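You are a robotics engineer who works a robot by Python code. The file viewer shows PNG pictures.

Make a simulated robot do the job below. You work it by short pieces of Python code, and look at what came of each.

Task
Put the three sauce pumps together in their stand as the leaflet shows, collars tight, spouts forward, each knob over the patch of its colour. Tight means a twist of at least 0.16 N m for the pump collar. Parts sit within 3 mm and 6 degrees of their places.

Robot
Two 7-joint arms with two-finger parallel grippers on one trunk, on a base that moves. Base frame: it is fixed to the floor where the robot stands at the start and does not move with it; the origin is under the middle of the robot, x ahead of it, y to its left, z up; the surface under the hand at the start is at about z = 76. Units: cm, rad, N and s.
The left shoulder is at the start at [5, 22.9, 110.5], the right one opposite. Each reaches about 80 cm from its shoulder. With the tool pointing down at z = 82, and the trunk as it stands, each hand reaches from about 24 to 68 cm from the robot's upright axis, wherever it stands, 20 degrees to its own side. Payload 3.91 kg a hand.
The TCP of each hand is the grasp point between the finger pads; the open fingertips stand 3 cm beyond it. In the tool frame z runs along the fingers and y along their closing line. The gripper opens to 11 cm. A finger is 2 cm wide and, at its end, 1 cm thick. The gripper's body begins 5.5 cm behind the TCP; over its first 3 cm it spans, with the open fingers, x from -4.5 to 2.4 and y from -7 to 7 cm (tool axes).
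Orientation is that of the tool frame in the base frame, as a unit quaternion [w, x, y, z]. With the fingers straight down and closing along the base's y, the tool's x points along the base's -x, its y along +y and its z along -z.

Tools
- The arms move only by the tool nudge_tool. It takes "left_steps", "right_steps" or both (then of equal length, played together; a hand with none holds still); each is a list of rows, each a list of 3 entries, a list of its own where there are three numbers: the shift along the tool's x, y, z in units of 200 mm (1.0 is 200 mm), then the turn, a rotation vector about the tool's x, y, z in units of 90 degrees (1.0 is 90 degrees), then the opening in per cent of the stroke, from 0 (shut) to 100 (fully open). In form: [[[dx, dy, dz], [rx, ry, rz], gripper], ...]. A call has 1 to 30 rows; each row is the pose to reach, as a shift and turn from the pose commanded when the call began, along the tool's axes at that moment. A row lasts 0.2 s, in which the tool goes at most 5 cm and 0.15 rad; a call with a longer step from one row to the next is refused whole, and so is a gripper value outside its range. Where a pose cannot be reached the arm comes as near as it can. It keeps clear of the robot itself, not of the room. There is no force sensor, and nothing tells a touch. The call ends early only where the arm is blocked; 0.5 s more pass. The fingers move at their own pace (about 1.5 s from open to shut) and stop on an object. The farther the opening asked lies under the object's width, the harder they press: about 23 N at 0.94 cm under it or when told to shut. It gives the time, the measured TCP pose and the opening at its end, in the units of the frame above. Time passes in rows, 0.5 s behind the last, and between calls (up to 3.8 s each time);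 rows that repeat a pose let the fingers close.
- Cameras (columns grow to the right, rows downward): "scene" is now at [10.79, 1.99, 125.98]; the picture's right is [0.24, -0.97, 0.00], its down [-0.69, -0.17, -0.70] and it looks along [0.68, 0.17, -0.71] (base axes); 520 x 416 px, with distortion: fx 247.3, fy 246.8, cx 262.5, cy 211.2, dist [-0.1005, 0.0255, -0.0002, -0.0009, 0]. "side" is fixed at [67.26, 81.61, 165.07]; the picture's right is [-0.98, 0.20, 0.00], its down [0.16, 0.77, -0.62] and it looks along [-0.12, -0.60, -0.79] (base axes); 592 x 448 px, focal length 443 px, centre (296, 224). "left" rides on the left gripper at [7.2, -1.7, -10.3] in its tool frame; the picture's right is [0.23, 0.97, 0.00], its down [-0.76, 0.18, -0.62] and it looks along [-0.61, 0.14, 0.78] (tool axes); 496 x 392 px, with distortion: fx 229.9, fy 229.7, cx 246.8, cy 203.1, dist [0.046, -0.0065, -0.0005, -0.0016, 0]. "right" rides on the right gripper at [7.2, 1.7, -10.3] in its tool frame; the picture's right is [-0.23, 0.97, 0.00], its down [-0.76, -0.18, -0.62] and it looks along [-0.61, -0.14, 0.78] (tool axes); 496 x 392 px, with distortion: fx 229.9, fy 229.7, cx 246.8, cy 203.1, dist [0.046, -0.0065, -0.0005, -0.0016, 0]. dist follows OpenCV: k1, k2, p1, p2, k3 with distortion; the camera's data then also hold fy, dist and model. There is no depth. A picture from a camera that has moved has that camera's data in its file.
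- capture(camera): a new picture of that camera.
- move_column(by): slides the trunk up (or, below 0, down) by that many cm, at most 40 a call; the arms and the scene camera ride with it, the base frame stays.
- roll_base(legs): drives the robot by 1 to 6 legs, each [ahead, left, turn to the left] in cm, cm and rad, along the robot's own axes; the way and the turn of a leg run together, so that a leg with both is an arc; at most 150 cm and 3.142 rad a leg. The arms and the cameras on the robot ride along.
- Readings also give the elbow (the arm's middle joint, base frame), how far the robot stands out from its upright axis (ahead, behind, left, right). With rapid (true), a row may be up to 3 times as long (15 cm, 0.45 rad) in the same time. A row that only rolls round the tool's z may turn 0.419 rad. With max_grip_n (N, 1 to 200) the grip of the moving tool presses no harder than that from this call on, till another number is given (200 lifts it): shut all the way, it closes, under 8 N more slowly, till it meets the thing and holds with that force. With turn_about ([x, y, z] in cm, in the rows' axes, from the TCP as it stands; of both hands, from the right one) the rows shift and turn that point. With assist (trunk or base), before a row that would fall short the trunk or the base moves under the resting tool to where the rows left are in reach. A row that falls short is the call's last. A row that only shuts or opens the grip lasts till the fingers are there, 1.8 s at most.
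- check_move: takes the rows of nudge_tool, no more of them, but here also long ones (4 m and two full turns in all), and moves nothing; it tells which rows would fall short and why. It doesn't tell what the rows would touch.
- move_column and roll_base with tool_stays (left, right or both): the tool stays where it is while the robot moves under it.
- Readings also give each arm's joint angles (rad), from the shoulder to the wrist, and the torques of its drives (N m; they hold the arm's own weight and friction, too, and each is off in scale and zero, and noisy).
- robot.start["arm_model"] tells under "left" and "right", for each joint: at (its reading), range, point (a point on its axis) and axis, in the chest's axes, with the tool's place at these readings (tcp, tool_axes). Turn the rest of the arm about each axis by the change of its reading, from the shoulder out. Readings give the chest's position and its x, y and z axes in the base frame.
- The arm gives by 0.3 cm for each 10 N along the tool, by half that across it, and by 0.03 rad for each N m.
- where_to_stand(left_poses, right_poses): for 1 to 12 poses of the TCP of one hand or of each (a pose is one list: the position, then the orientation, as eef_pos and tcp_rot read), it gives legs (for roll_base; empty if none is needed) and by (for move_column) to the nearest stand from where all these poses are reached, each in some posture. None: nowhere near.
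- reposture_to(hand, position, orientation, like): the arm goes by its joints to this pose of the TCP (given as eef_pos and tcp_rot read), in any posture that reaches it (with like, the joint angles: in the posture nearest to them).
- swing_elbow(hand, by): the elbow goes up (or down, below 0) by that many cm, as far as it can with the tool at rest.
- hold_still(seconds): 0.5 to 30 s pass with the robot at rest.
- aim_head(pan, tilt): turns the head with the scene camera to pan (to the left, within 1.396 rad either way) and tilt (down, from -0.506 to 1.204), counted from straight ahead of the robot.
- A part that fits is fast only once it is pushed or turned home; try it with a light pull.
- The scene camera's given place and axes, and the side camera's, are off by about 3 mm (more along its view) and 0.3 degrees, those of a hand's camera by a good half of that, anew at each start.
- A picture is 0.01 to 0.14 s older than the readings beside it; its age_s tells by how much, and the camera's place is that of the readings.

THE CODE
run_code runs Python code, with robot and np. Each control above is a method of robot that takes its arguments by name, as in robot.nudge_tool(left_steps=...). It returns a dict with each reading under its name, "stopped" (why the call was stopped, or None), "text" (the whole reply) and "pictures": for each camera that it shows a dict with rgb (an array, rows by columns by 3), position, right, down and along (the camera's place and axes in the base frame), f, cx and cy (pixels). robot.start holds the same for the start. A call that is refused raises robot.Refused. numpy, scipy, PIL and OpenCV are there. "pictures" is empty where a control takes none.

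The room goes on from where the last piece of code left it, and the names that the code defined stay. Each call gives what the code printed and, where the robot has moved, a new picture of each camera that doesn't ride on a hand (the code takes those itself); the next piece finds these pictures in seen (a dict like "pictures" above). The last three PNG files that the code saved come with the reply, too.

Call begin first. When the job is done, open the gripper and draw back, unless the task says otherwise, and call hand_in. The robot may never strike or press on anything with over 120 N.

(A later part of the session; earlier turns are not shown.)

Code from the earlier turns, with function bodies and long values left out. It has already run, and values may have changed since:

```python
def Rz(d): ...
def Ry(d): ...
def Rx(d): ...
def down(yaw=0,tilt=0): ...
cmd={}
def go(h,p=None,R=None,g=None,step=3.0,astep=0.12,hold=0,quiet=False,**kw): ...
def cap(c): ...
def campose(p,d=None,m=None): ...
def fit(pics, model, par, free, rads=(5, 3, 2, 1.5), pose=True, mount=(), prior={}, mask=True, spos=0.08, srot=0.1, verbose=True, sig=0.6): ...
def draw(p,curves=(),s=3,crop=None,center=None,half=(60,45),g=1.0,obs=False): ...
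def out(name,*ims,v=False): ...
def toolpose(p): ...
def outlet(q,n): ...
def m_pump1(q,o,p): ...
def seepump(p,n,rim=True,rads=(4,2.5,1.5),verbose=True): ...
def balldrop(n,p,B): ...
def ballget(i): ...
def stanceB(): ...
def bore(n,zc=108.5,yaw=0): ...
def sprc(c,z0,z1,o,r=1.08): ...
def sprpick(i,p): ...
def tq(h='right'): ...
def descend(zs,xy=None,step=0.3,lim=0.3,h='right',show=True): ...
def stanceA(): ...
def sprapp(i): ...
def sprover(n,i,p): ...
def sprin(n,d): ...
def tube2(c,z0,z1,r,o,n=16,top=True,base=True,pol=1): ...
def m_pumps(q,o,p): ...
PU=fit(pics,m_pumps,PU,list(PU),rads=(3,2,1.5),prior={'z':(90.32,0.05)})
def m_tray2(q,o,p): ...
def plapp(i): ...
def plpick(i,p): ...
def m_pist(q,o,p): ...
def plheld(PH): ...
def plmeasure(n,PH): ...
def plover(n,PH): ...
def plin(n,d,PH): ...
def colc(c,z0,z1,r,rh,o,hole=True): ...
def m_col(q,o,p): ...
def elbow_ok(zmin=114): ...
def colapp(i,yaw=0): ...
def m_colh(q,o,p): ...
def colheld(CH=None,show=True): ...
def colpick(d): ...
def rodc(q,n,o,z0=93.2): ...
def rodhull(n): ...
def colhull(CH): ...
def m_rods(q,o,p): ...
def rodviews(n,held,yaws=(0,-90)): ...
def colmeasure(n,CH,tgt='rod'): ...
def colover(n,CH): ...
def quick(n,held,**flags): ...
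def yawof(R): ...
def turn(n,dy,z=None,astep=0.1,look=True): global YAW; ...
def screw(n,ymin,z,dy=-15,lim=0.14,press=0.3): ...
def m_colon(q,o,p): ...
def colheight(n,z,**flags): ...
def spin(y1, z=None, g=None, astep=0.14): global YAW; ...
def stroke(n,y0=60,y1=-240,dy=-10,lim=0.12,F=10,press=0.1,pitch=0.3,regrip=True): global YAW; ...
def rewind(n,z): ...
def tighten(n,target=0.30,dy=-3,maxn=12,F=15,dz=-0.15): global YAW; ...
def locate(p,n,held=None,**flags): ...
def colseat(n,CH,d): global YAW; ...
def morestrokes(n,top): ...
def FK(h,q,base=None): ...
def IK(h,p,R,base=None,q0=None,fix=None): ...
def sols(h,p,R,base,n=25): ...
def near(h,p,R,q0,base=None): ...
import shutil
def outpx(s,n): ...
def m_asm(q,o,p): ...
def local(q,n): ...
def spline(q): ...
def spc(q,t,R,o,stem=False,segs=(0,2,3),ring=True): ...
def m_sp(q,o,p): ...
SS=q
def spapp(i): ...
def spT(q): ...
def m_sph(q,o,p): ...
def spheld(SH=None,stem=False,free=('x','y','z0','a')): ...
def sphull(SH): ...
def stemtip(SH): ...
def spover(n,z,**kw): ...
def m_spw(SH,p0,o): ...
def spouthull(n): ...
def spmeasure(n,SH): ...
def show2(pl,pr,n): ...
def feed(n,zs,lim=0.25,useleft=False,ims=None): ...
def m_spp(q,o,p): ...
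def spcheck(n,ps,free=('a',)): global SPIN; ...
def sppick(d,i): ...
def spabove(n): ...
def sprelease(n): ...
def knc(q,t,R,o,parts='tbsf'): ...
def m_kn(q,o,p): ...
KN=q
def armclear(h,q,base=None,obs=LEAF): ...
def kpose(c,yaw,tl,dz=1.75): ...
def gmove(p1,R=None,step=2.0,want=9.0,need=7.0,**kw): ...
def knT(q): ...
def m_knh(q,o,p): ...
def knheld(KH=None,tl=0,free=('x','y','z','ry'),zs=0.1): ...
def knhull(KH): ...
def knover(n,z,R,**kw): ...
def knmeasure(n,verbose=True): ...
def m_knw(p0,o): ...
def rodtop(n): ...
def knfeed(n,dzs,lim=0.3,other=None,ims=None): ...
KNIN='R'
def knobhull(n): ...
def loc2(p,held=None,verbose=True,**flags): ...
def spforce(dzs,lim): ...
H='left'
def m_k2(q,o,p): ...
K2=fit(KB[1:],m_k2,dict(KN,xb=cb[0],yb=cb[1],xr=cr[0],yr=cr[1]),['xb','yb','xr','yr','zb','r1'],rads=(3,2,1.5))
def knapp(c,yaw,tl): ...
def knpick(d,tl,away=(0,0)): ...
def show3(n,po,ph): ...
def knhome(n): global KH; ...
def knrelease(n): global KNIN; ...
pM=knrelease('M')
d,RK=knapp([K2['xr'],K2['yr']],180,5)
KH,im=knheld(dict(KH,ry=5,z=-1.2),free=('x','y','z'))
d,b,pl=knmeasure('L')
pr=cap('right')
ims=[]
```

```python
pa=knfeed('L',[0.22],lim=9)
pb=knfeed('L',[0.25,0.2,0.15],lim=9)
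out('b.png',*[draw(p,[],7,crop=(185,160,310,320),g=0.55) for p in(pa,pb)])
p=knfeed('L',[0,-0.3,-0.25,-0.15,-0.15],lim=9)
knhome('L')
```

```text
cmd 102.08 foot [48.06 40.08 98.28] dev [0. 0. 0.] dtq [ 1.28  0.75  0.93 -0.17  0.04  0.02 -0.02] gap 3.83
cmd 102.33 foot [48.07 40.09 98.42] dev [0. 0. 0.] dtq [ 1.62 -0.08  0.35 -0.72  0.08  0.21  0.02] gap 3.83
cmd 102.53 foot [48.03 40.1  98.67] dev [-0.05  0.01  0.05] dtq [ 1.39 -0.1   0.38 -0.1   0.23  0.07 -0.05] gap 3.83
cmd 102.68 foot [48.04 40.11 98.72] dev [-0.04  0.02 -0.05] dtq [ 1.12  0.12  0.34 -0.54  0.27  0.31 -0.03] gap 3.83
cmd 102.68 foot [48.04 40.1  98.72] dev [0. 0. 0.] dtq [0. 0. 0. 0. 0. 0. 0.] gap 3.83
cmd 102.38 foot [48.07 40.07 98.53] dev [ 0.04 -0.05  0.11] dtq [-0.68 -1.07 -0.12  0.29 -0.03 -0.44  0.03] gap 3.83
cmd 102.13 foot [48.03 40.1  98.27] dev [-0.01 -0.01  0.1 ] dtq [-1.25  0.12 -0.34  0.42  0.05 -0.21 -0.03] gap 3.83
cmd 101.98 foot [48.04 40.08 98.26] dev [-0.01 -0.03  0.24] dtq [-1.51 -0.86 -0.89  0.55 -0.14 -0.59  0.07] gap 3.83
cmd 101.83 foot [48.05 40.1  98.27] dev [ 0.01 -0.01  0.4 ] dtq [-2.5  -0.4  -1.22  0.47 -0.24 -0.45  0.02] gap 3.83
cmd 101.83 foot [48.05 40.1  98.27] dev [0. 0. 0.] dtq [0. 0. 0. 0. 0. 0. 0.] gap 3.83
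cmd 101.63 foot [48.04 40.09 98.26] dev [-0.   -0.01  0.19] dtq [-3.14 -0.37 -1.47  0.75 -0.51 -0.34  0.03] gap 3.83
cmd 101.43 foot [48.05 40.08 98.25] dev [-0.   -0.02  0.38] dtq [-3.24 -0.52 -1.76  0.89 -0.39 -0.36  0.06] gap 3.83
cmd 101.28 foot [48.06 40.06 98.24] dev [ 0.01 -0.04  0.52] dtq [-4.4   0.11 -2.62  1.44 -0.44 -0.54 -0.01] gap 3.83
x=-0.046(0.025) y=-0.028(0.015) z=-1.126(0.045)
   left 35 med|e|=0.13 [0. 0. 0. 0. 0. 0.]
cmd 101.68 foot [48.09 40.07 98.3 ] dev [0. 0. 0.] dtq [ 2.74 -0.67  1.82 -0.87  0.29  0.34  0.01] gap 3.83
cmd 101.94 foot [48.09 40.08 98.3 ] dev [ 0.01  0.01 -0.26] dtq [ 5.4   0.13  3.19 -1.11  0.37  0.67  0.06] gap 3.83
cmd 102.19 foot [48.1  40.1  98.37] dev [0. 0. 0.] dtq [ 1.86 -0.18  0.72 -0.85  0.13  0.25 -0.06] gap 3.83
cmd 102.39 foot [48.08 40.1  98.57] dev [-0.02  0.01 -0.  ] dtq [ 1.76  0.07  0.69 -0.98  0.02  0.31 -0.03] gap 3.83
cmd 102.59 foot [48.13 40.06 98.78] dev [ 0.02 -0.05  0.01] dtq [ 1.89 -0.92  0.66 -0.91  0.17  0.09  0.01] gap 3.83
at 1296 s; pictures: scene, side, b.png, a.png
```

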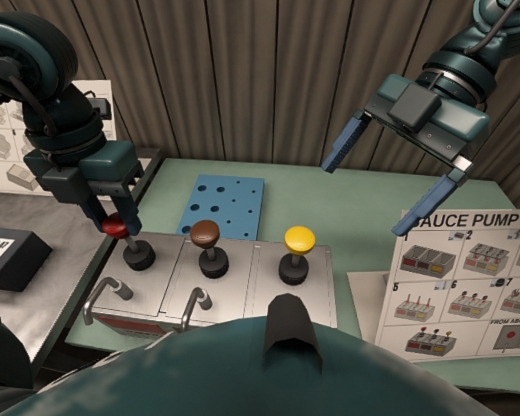

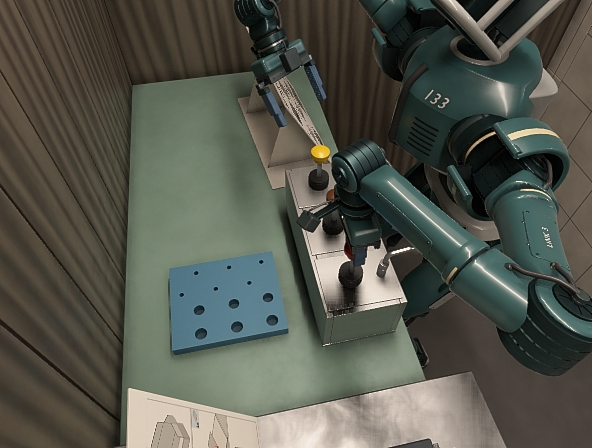

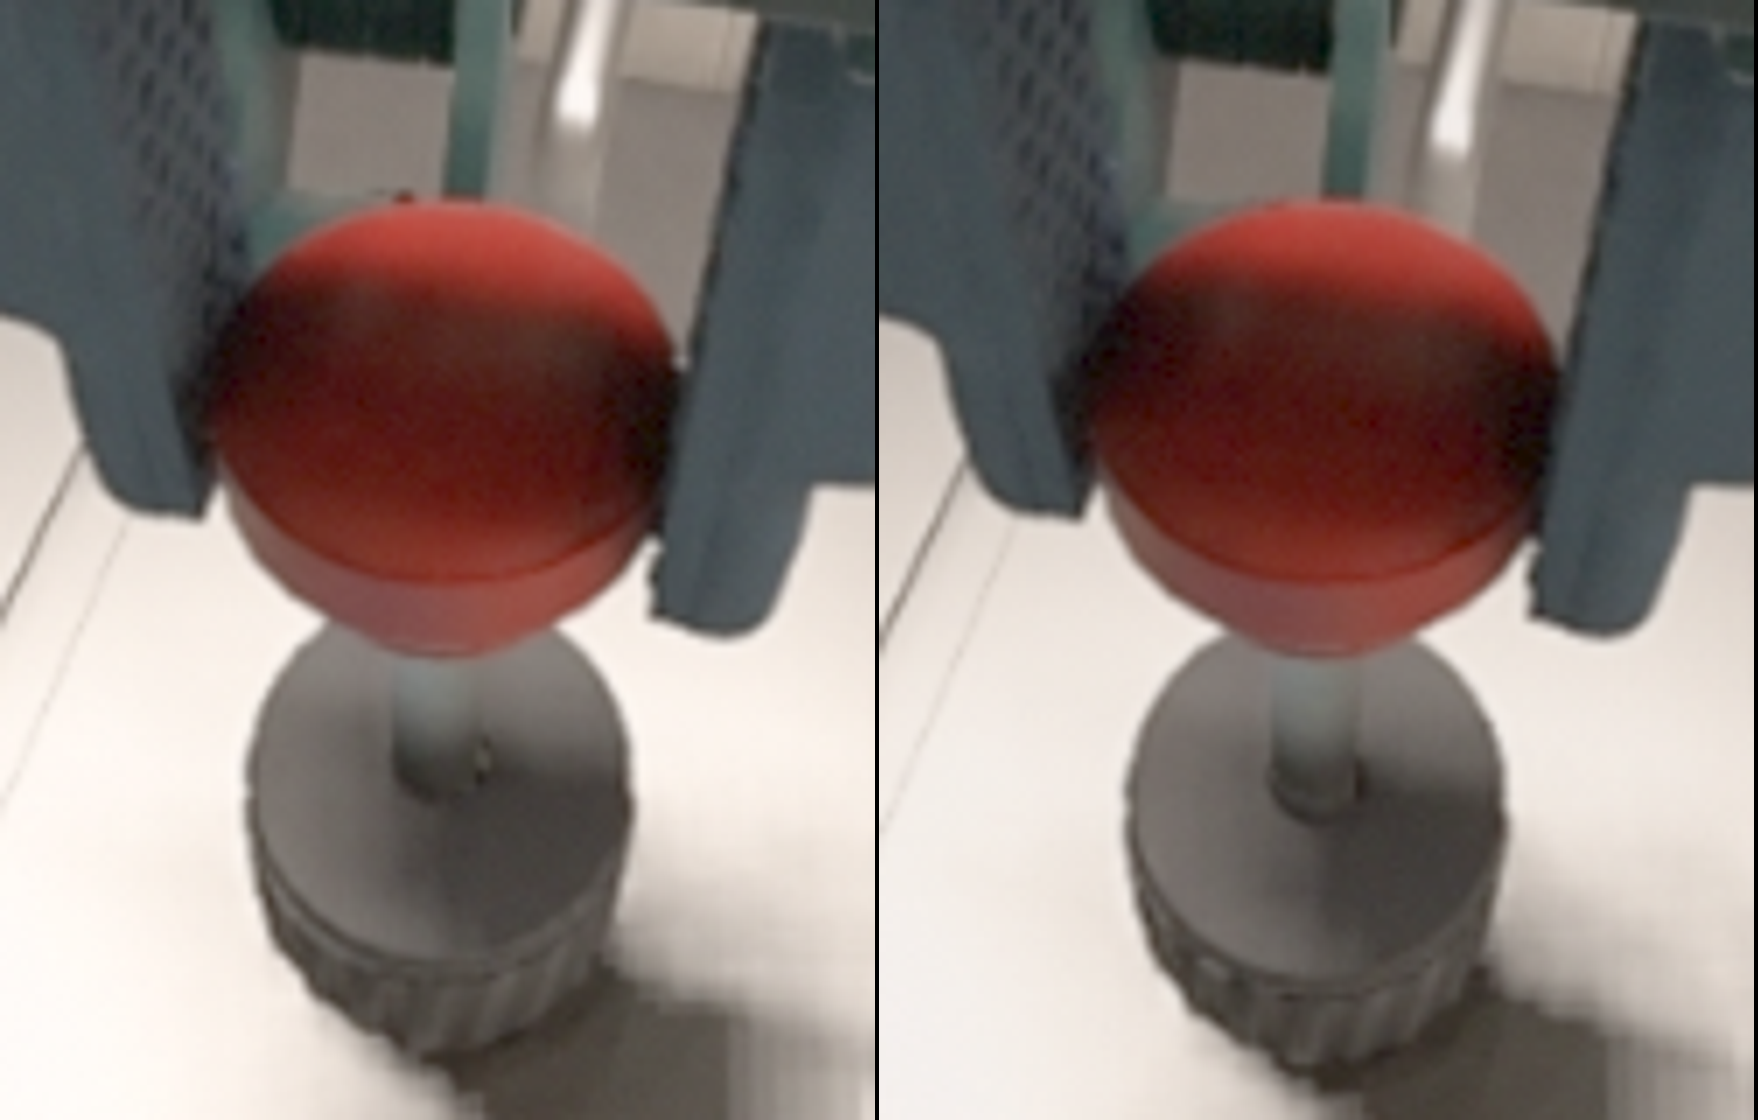

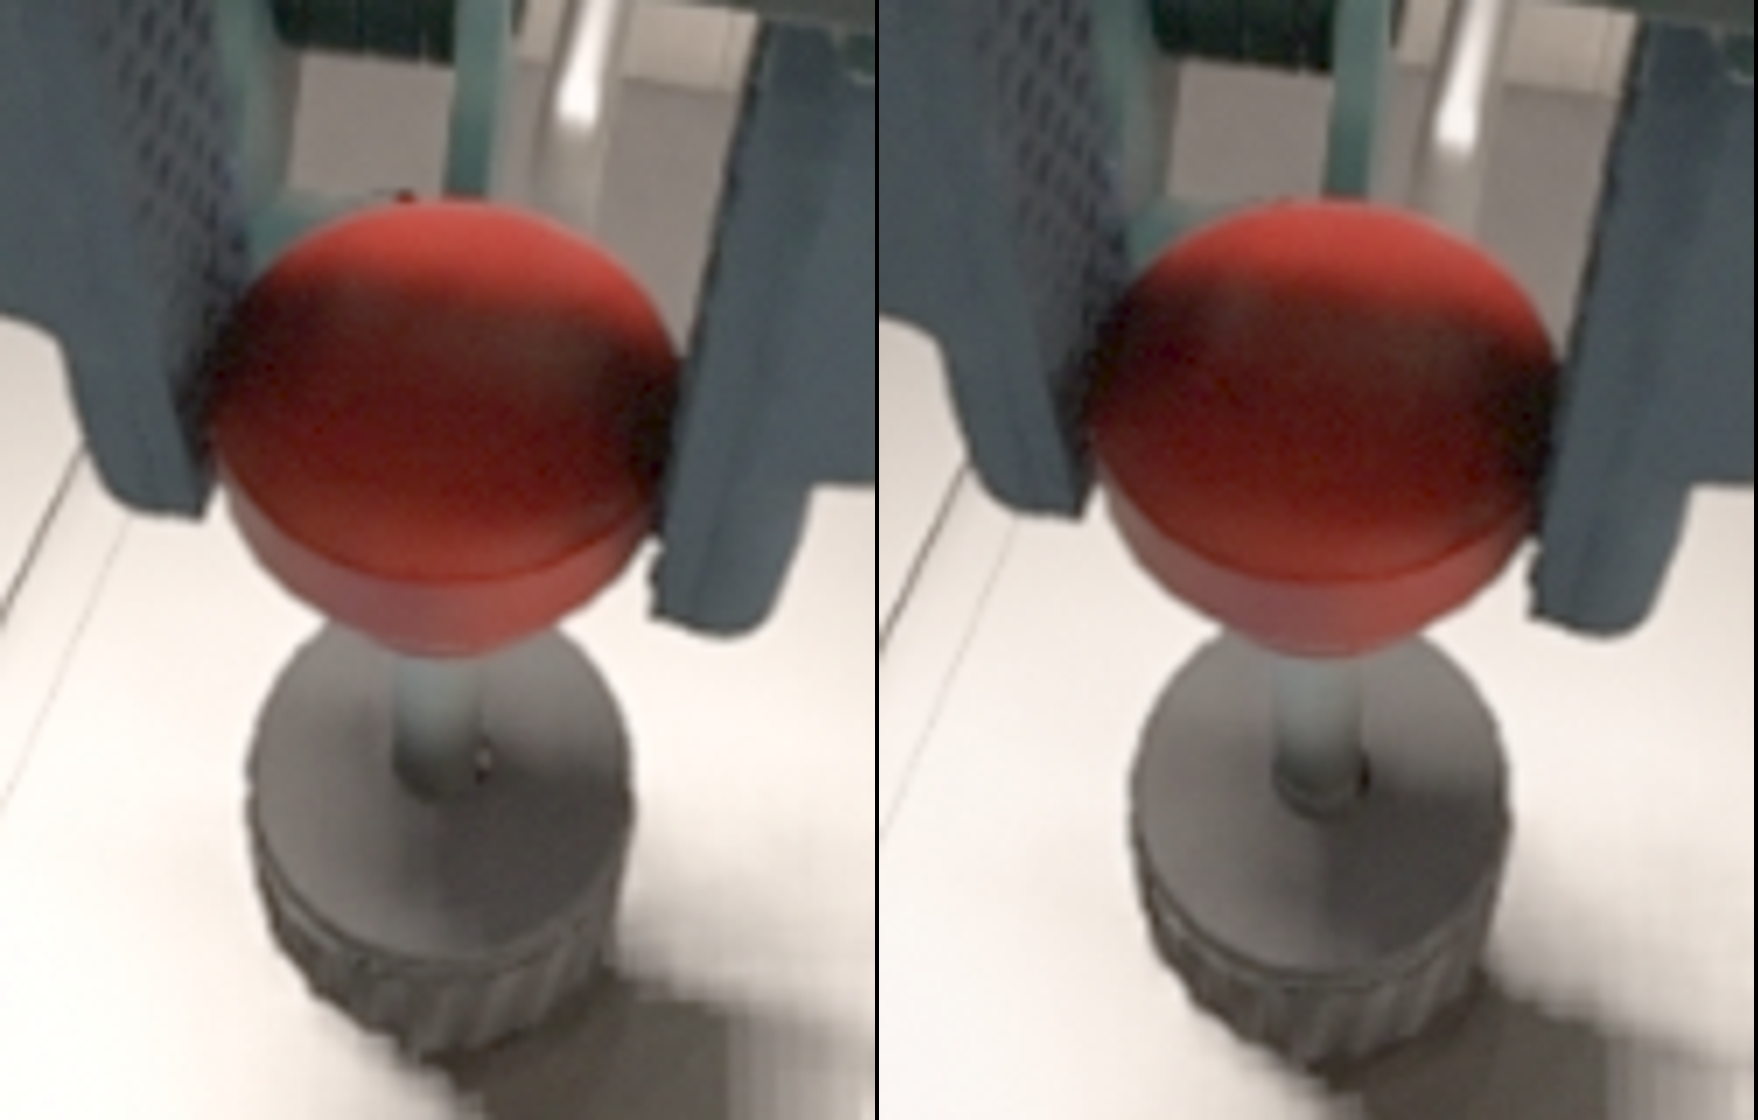

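```python
ims=[];t0=tq('left');E=[]
for k in range(6):
    go('left',cmd['left'][0]+[0,0,0.2],step=0.2,hold=1,quiet=True)
    d,b,p=knmeasure('L',False);e=toolpose(p)[0]-cmd['left'][0];E.append(e[2])
    print('cmd %.2f'%cmd[H][0][2],'foot',np.round(b,2),'e',np.round(e,2),'dtq',tq('left')-t0)
    ims.append(draw(cap('right'),[],8,center=rodtop('L')-[0,0,2],half=(20,40),g=0.7))
    if e[2]<-0.48: print('pulls');break
out('a.png',*ims[-5:]);out('b.png',draw(p,[],7,crop=(185,160,310,330),g=0.55))
```

```text
cmd 102.79 foot [48.09 40.09 98.95] e [-0.04  0.07 -0.18] dtq [-0.65 -0.02 -0.22  0.38  0.21 -0.12 -0.05]
cmd 102.99 foot [48.09 40.06 99.19] e [-0.04  0.02 -0.15] dtq [ 0.4   0.03 -0.02 -0.1   0.13 -0.13 -0.03]
cmd 103.19 foot [48.06 40.08 99.36] e [-0.07  0.05 -0.17] dtq [-0.16  1.    0.05  0.32  0.3   0.09 -0.05]
cmd 103.39 foot [48.05 40.09 99.53] e [-0.09  0.07 -0.21] dtq [-0.42  0.67 -0.22  0.81  0.32  0.05 -0.09]
cmd 103.59 foot [48.05 40.11 99.71] e [-0.08  0.1  -0.22] dtq [-0.73 -0.07  0.    0.15  0.1   0.22 -0.03]
cmd 103.79 foot [48.09 40.06 99.95] e [-0.03  0.03 -0.19] dtq [-0.17  0.12 -0.19 -0.02  0.14 -0.09 -0.02]
at 1299 s; pictures: scene, side, a.png, b.png
```

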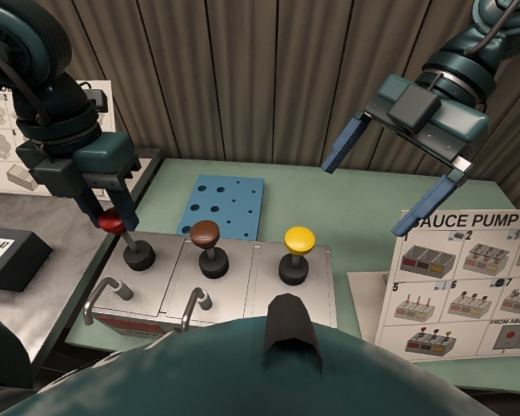

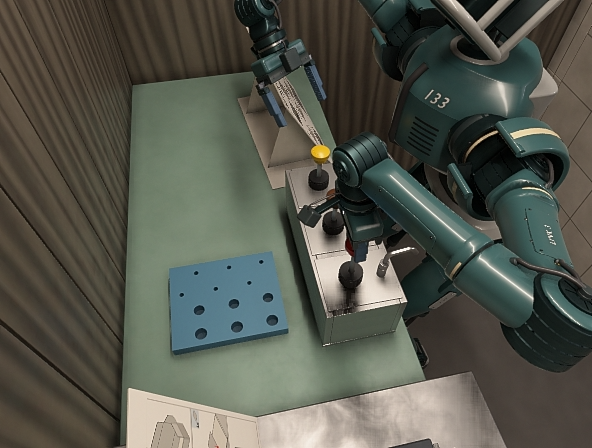

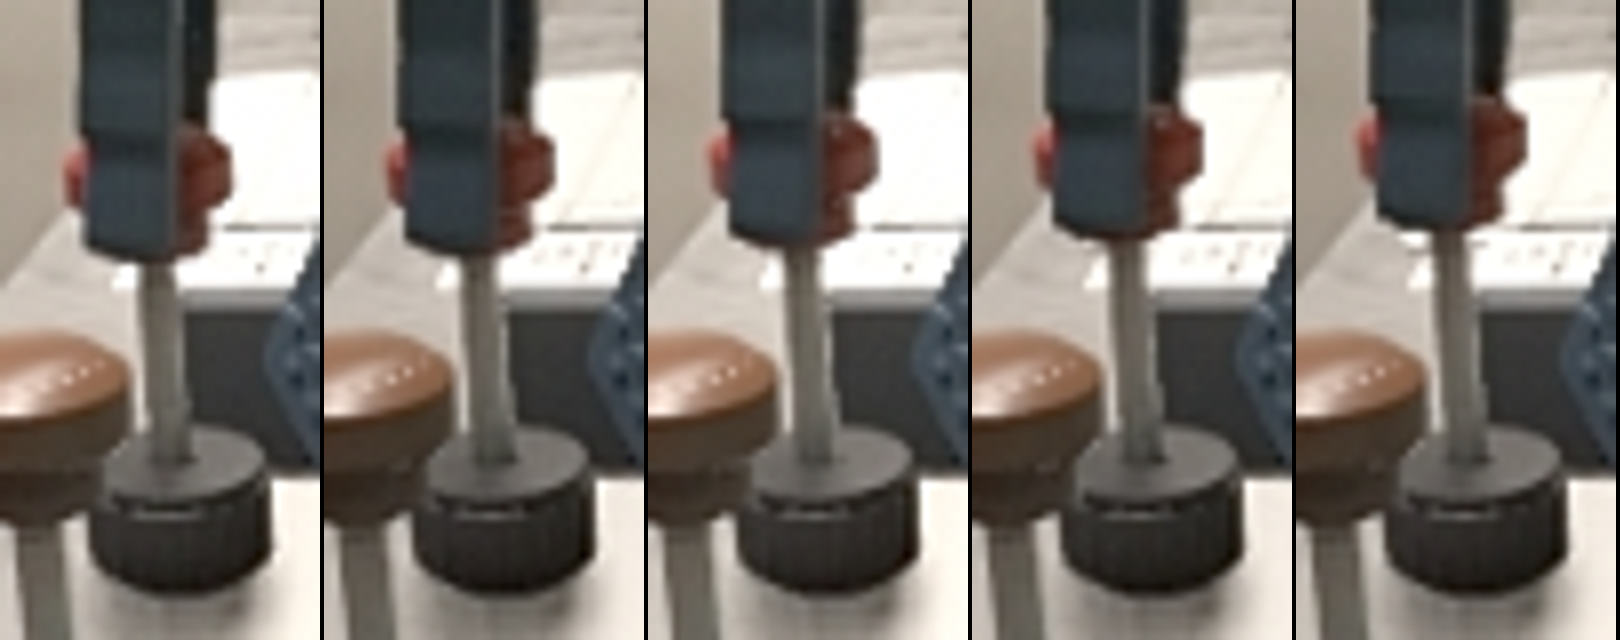

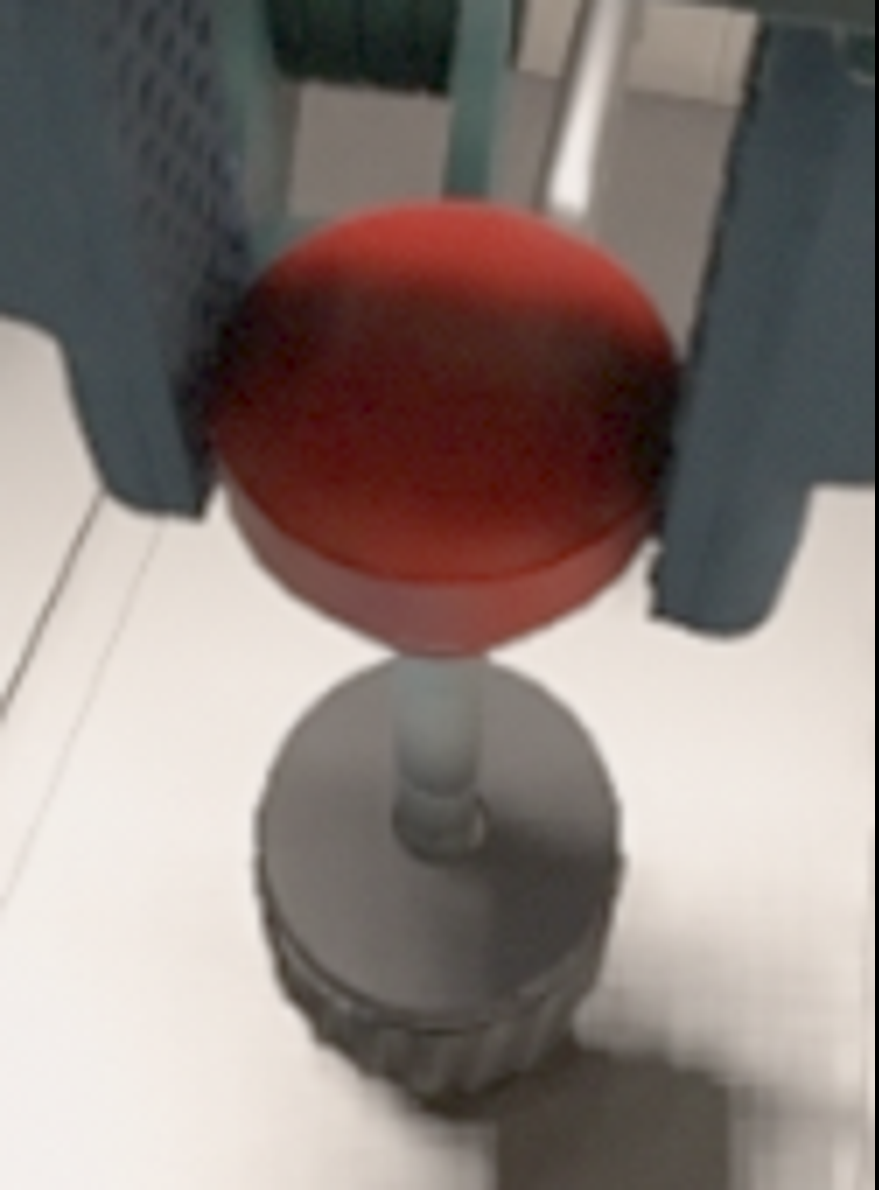

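```python
p=knfeed('L',[0,-0.4,-0.4,-0.35],lim=0.25)
pL=knrelease('L');out('b.png',draw(pL,[],3,g=0.7))
```

```text
cmd 103.79 foot [48.09 40.06 99.95] dev [0. 0. 0.] dtq [0. 0. 0. 0. 0. 0. 0.] gap 3.83
cmd 103.39 foot [48.07 40.09 99.63] dev [-0.03  0.03  0.09] dtq [-1.3   0.61 -0.13  0.56 -0.03  0.08 -0.06] gap 3.83
cmd 102.99 foot [48.06 40.1  99.2 ] dev [-0.04  0.05  0.06] dtq [-0.79  0.91 -0.23  0.88  0.11  0.19 -0.01] gap 3.83
cmd 102.64 foot [48.03 40.11 98.8 ] dev [-0.08  0.06  0.  ] dtq [-1.11  0.72 -0.49  0.84  0.1   0.26 -0.01] gap 3.83
cmd 102.64 foot [48.04 40.11 98.8 ] dev [0. 0. 0.] dtq [0. 0. 0. 0. 0. 0. 0.] gap 3.83
cmd 102.39 foot [48.04 40.09 98.56] dev [ 0.01 -0.04  0.01] dtq [ 0.62 -0.11  0.47  0.16  0.06 -0.18 -0.01] gap 3.83
cmd 102.19 foot [48.08 40.06 98.43] dev [ 0.06 -0.07  0.08] dtq [ 0.12 -0.59  0.61 -0.66 -0.07 -0.37  0.01] gap 3.83
cmd 102.04 foot [48.07 40.09 98.32] dev [ 0.05 -0.03  0.11] dtq [-0.5  -0.55 -0.15 -0.49 -0.1  -0.16 -0.06] gap 3.83
cmd 101.94 foot [48.07 40.06 98.3 ] dev [ 0.06 -0.07  0.2 ] dtq [-0.87 -0.65 -0.08 -0.5  -0.13 -0.61  0.  ] gap 3.83
resistance
left t=1307.6 pos=[ 48.63  40.15 109.29] err=[-0.155  0.152 -0.154] roterr(deg)=[ 0.104 -0.071 -0.234] gap=6.41 q=[ 2.281  1.056 -1.796  2.185 -0.983  1.738  1.131] elbow [36.05, 66.24, 123.09]
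at 1308 s; pictures: scene, side, b.png
```

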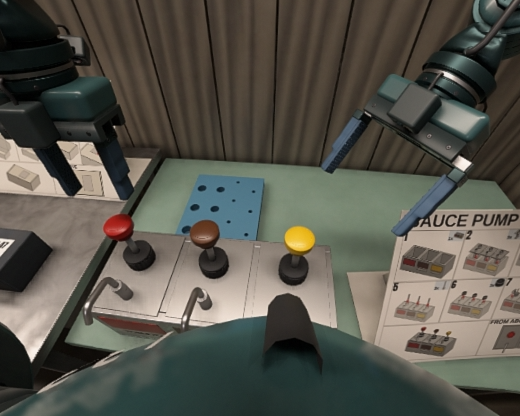

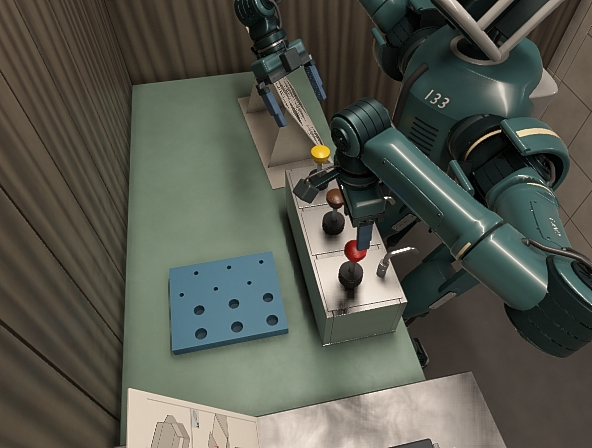

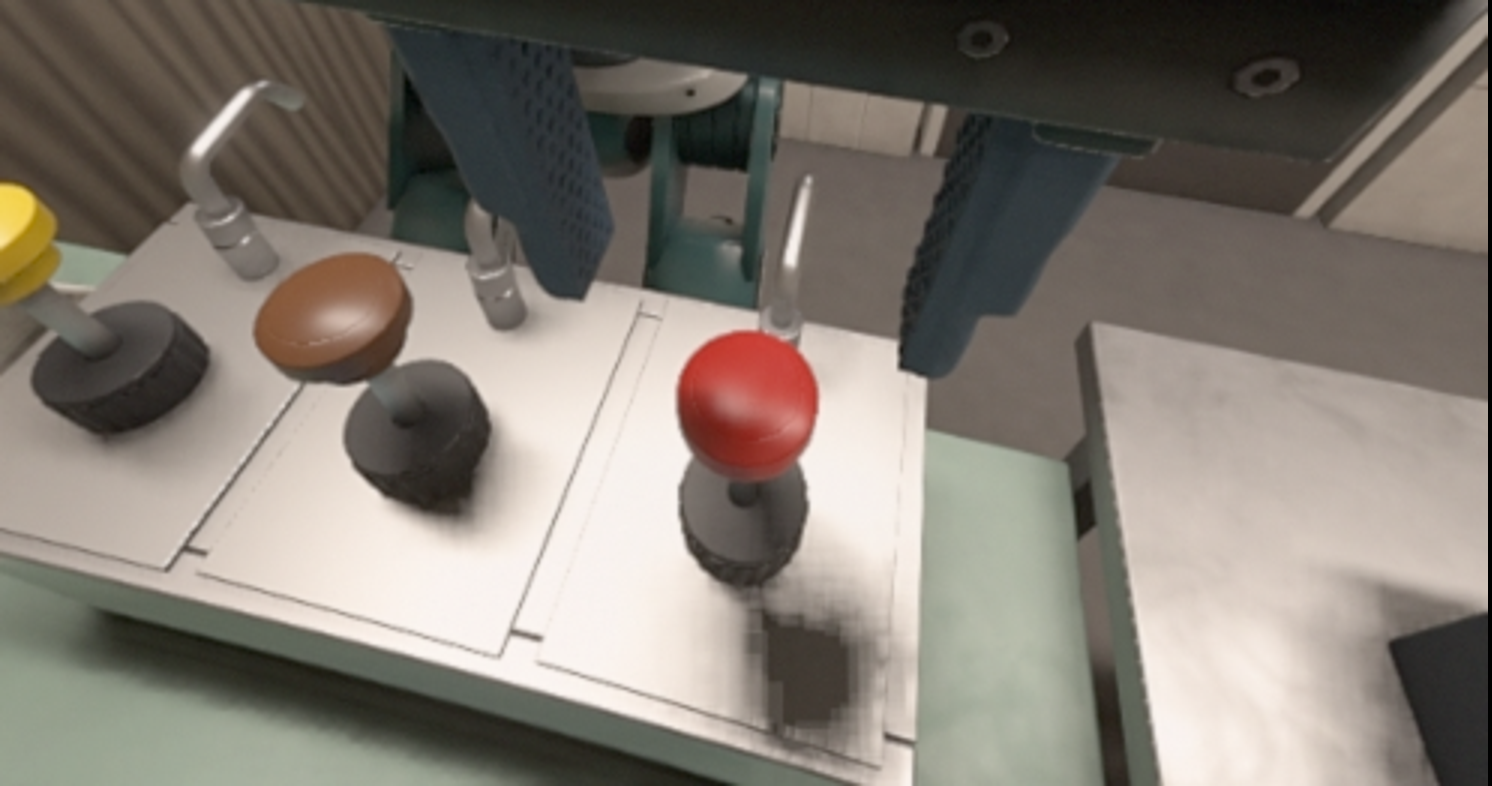

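```python
FV=[pL,cap('right')]
go('right',[58,0,114],down(-180,0),quiet=True)
for c,yaw,tl in[((45,36,110),180,0),((44,26,110),180,0),((46,31,109),250,0),((45,32,109),100,0),((47,34,109),20,0),((47,24,109),0,0)]:
    go('left',c,down(yaw,tl),g=100,step=2.5,hold=1,quiet=True);FV.append(cap('left'))
go('left',[52,52,110],down(90,0),quiet=True)
for c,yaw,tl in[((44,16,110),-180,0),((45,17,109),-90,0),((47,18,109),0,0),((46,20,109),50,0)]:
    go('right',c,down(yaw,tl),g=100,step=2.5,hold=1,quiet=True);elbow_ok(118);FV.append(cap('right'))
out('a.png',*[np.hstack([draw(p,[],1.9,g=0.8) for p in FV[i:i+2]]) for i in(2,4,6)],v=True)
out('b.png',*[np.hstack([draw(p,[],1.9,g=0.8) for p in FV[i:i+2]]) for i in(8,10)],v=True)
```

```text
at 1338 s; pictures: scene, side, a.png, b.png
```

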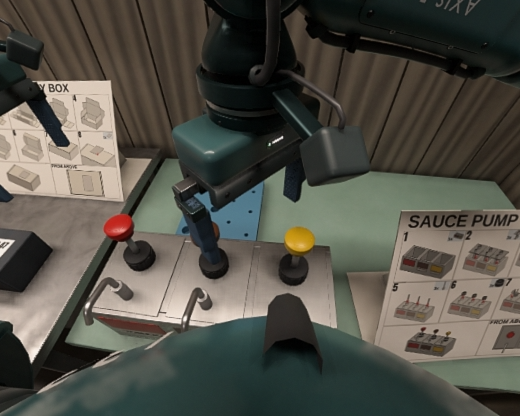

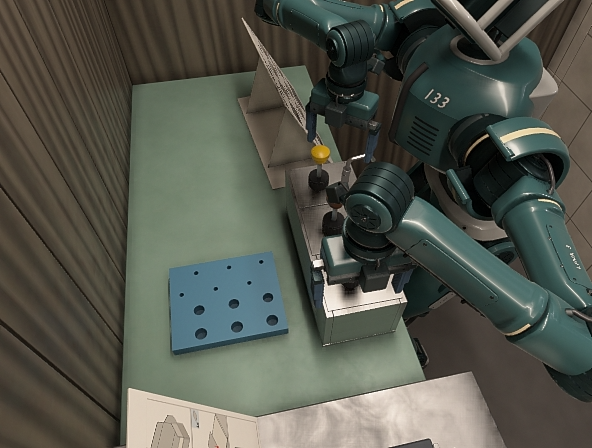

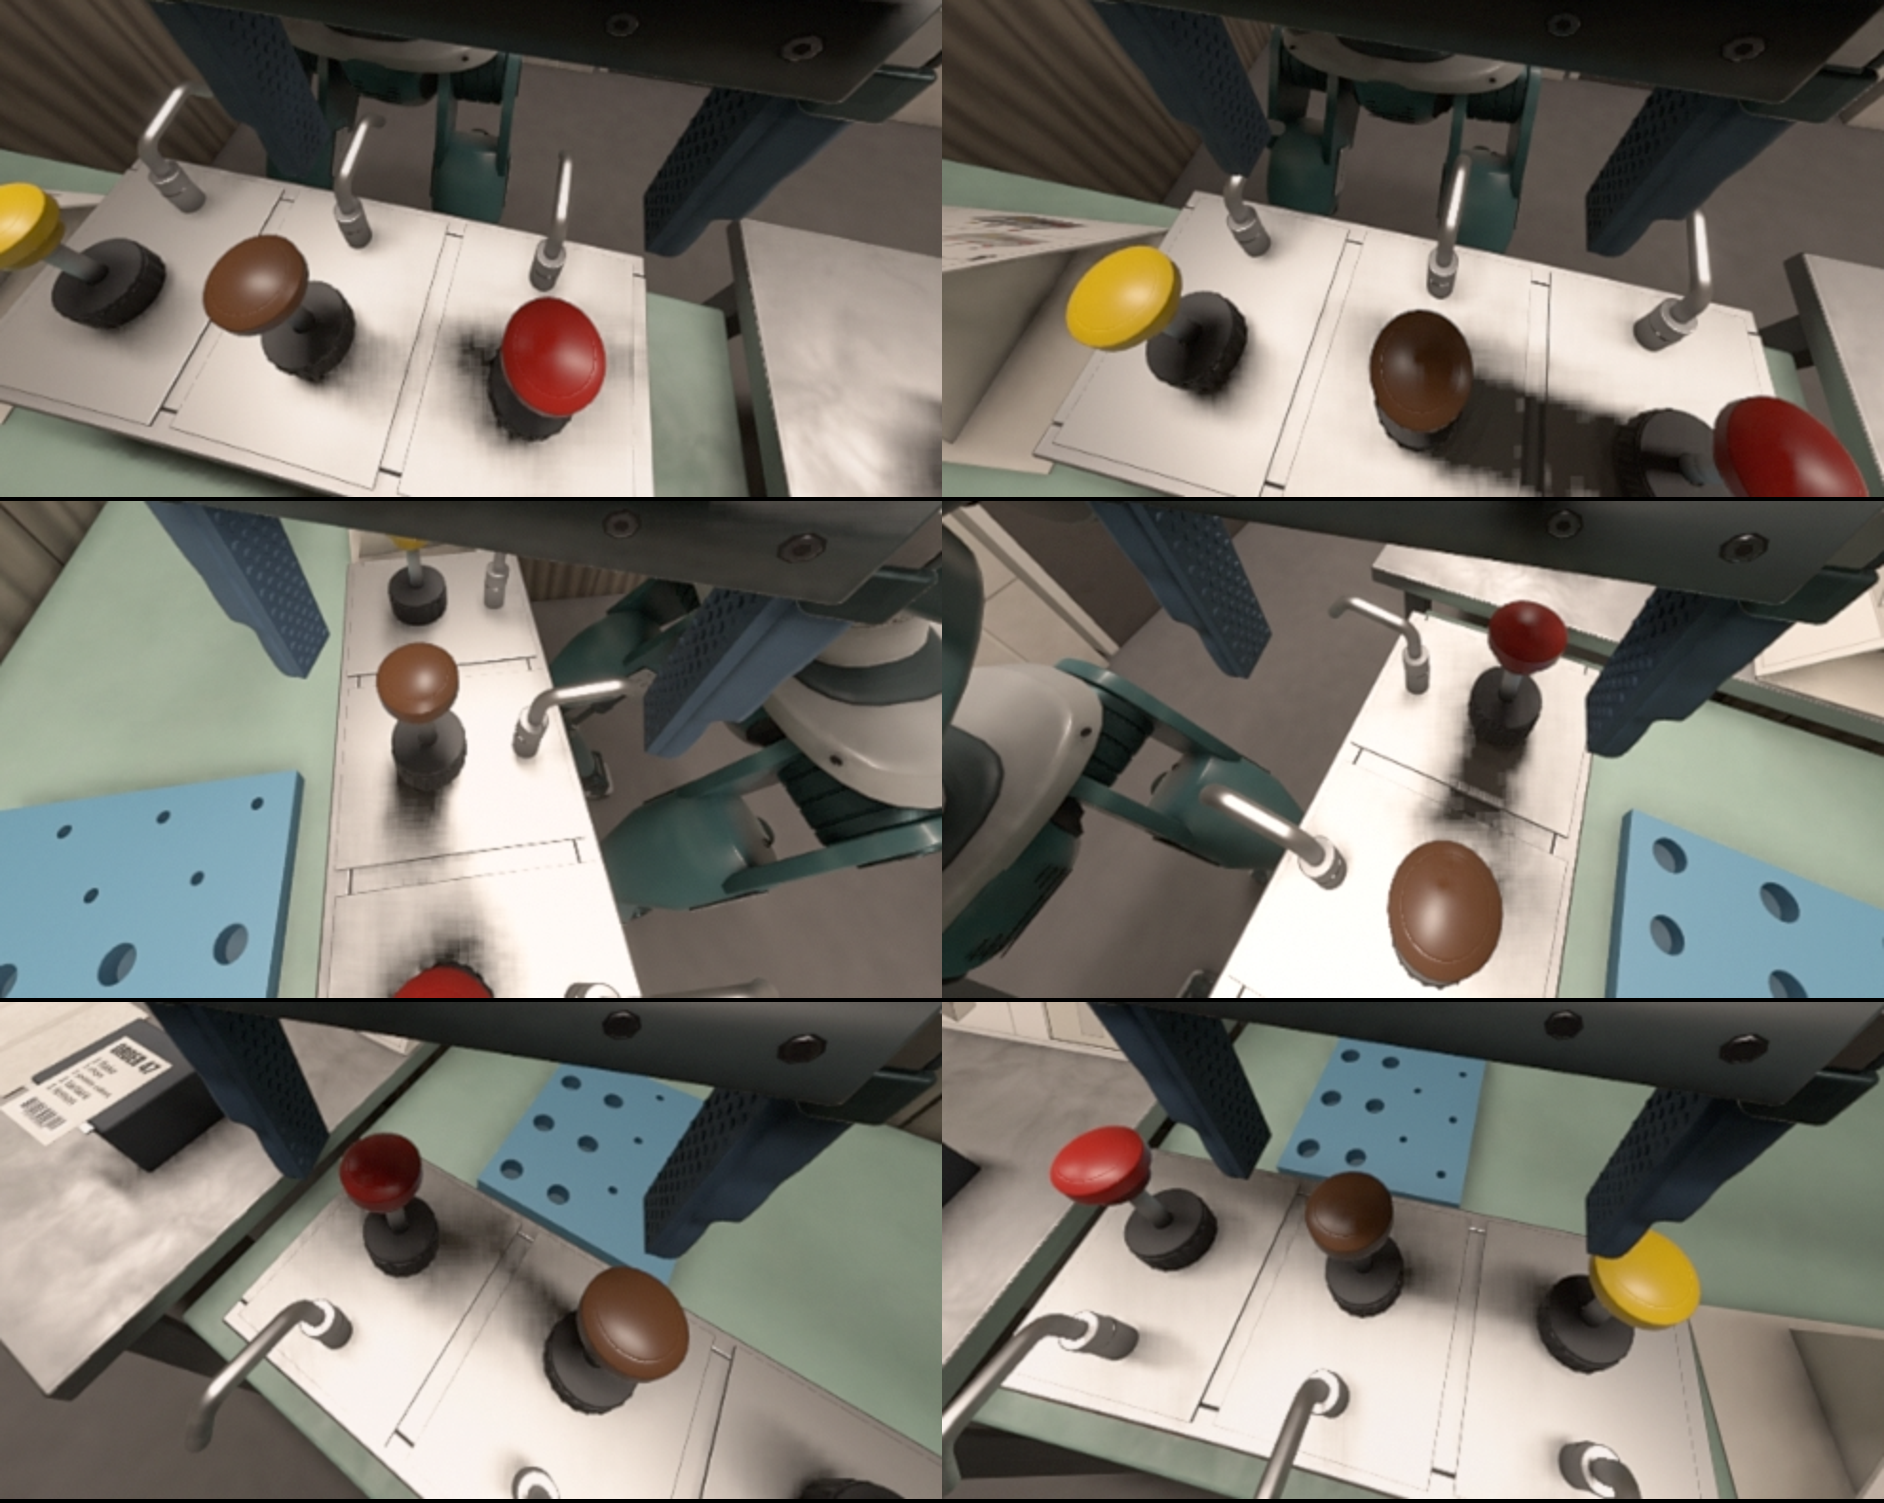

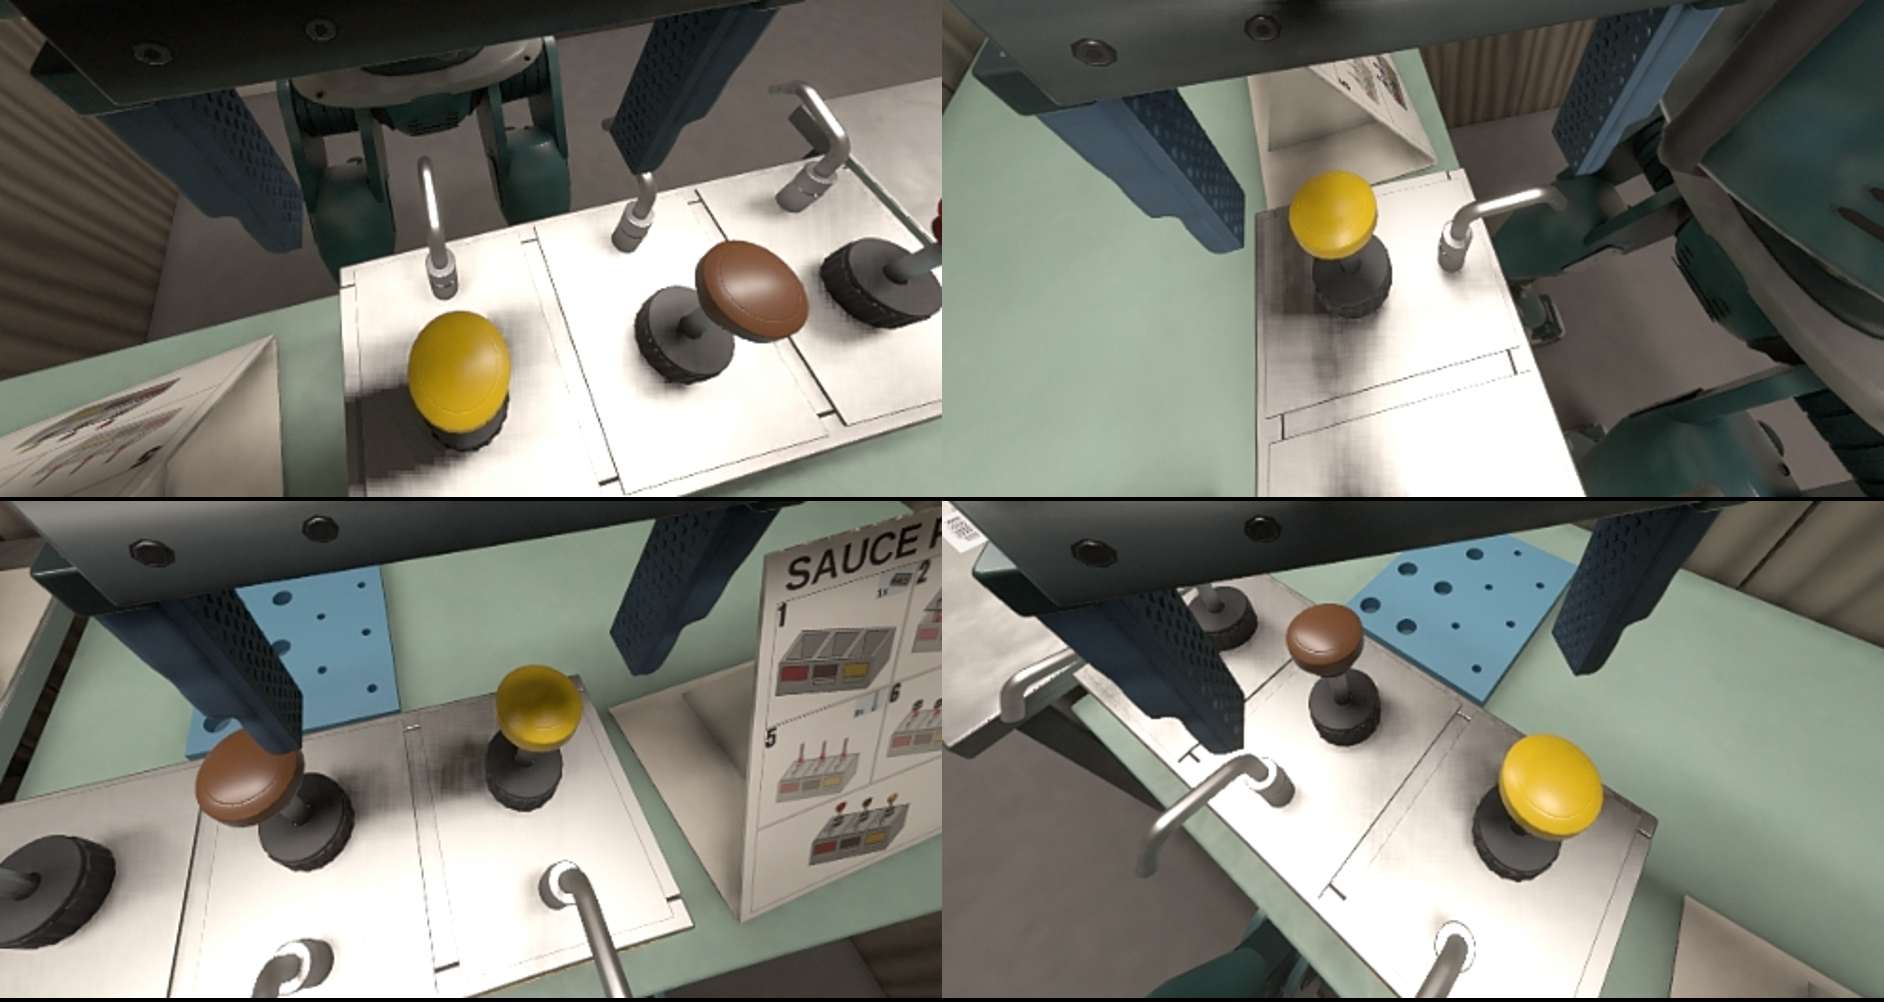

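```python
for p in FV:
    p.pop('mask',None);p.pop('d',None);loc2(p,verbose=False)
q=fit(FV,m_asm,PU,['xR','yR','tR','xM','yM','tM','xL','yL','tL'],rads=(2,1.5),spos=0.15,srot=0.15,verbose=False)
for n in 'RML': print(n,'lid local',np.round(local(q,n)[:2],2),'yaw %.2f'%(q['t'+n]-q['syaw']))
PU.update(q)
for p in FV: p.pop('mask',None)
RES={}
for n in 'RML':
    def mk(q,o,p): return knc(q,np.array([q['x'],q['y'],q['z']]),np.eye(3),o,'t')
    k=fit(FV,mk,dict(KN,x=PU['x'+n],y=PU['y'+n],z=98.27),['x','y','z'],rads=(4,3,2,1.5),pose=False,verbose=False)
    def ms(q,o,p):
        R=Rz(q['a'])@Ry(q['ty'])@Rx(q['tx']);return spc(q,np.array([q['x'],q['y'],q['z0']]),R,o,segs=(0,2,3),ring=False)
    o=outlet(PU,n)
    s=fit(FV,ms,dict(SS,x=o[0],y=o[1],z0=92.95,a=180,ty=2,tx=0),['a','ty','tx'],rads=(2.5,2,1.5,1.2),pose=False,verbose=False)
    RES[n]=(k,s)
    print(n,'knob off',np.round([k['x']-PU['x'+n],k['y']-PU['y'+n]],2),'foot z %.2f'%k['z'],'| spout yaw %.1f pitch %.1f roll %.1f'%(s['a'],s['ty'],s['tx']))
def allm(p):
    o=campose(p)[0];return sum([mk(RES[n][0],o,p)+ms(RES[n][1],o,p) for n in 'RML'],[])
out('a.png',*[draw(p,allm(p),3.4,g=0.8) for p in (FV[2],FV[11])],v=True)
out('b.png',*[draw(p,allm(p),3.4,g=0.8) for p in (FV[5],FV[9])],v=True)
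```

```text
R lid local [  1.52 -12.86] yaw -0.49
M lid local [ 1.49 -0.02] yaw -0.88
L lid local [ 1.52 12.84] yaw -1.13
R knob off [-0.05 -0.03] foot z 98.09 | spout yaw 176.7 pitch 0.7 roll -3.6
M knob off [-0.03  0.01] foot z 98.15 | spout yaw 177.2 pitch 5.8 roll -0.7
L knob off [-0.07 -0.06] foot z 98.15 | spout yaw 179.2 pitch 5.1 roll -0.8
at 1338 s; pictures: a.png, b.png
```

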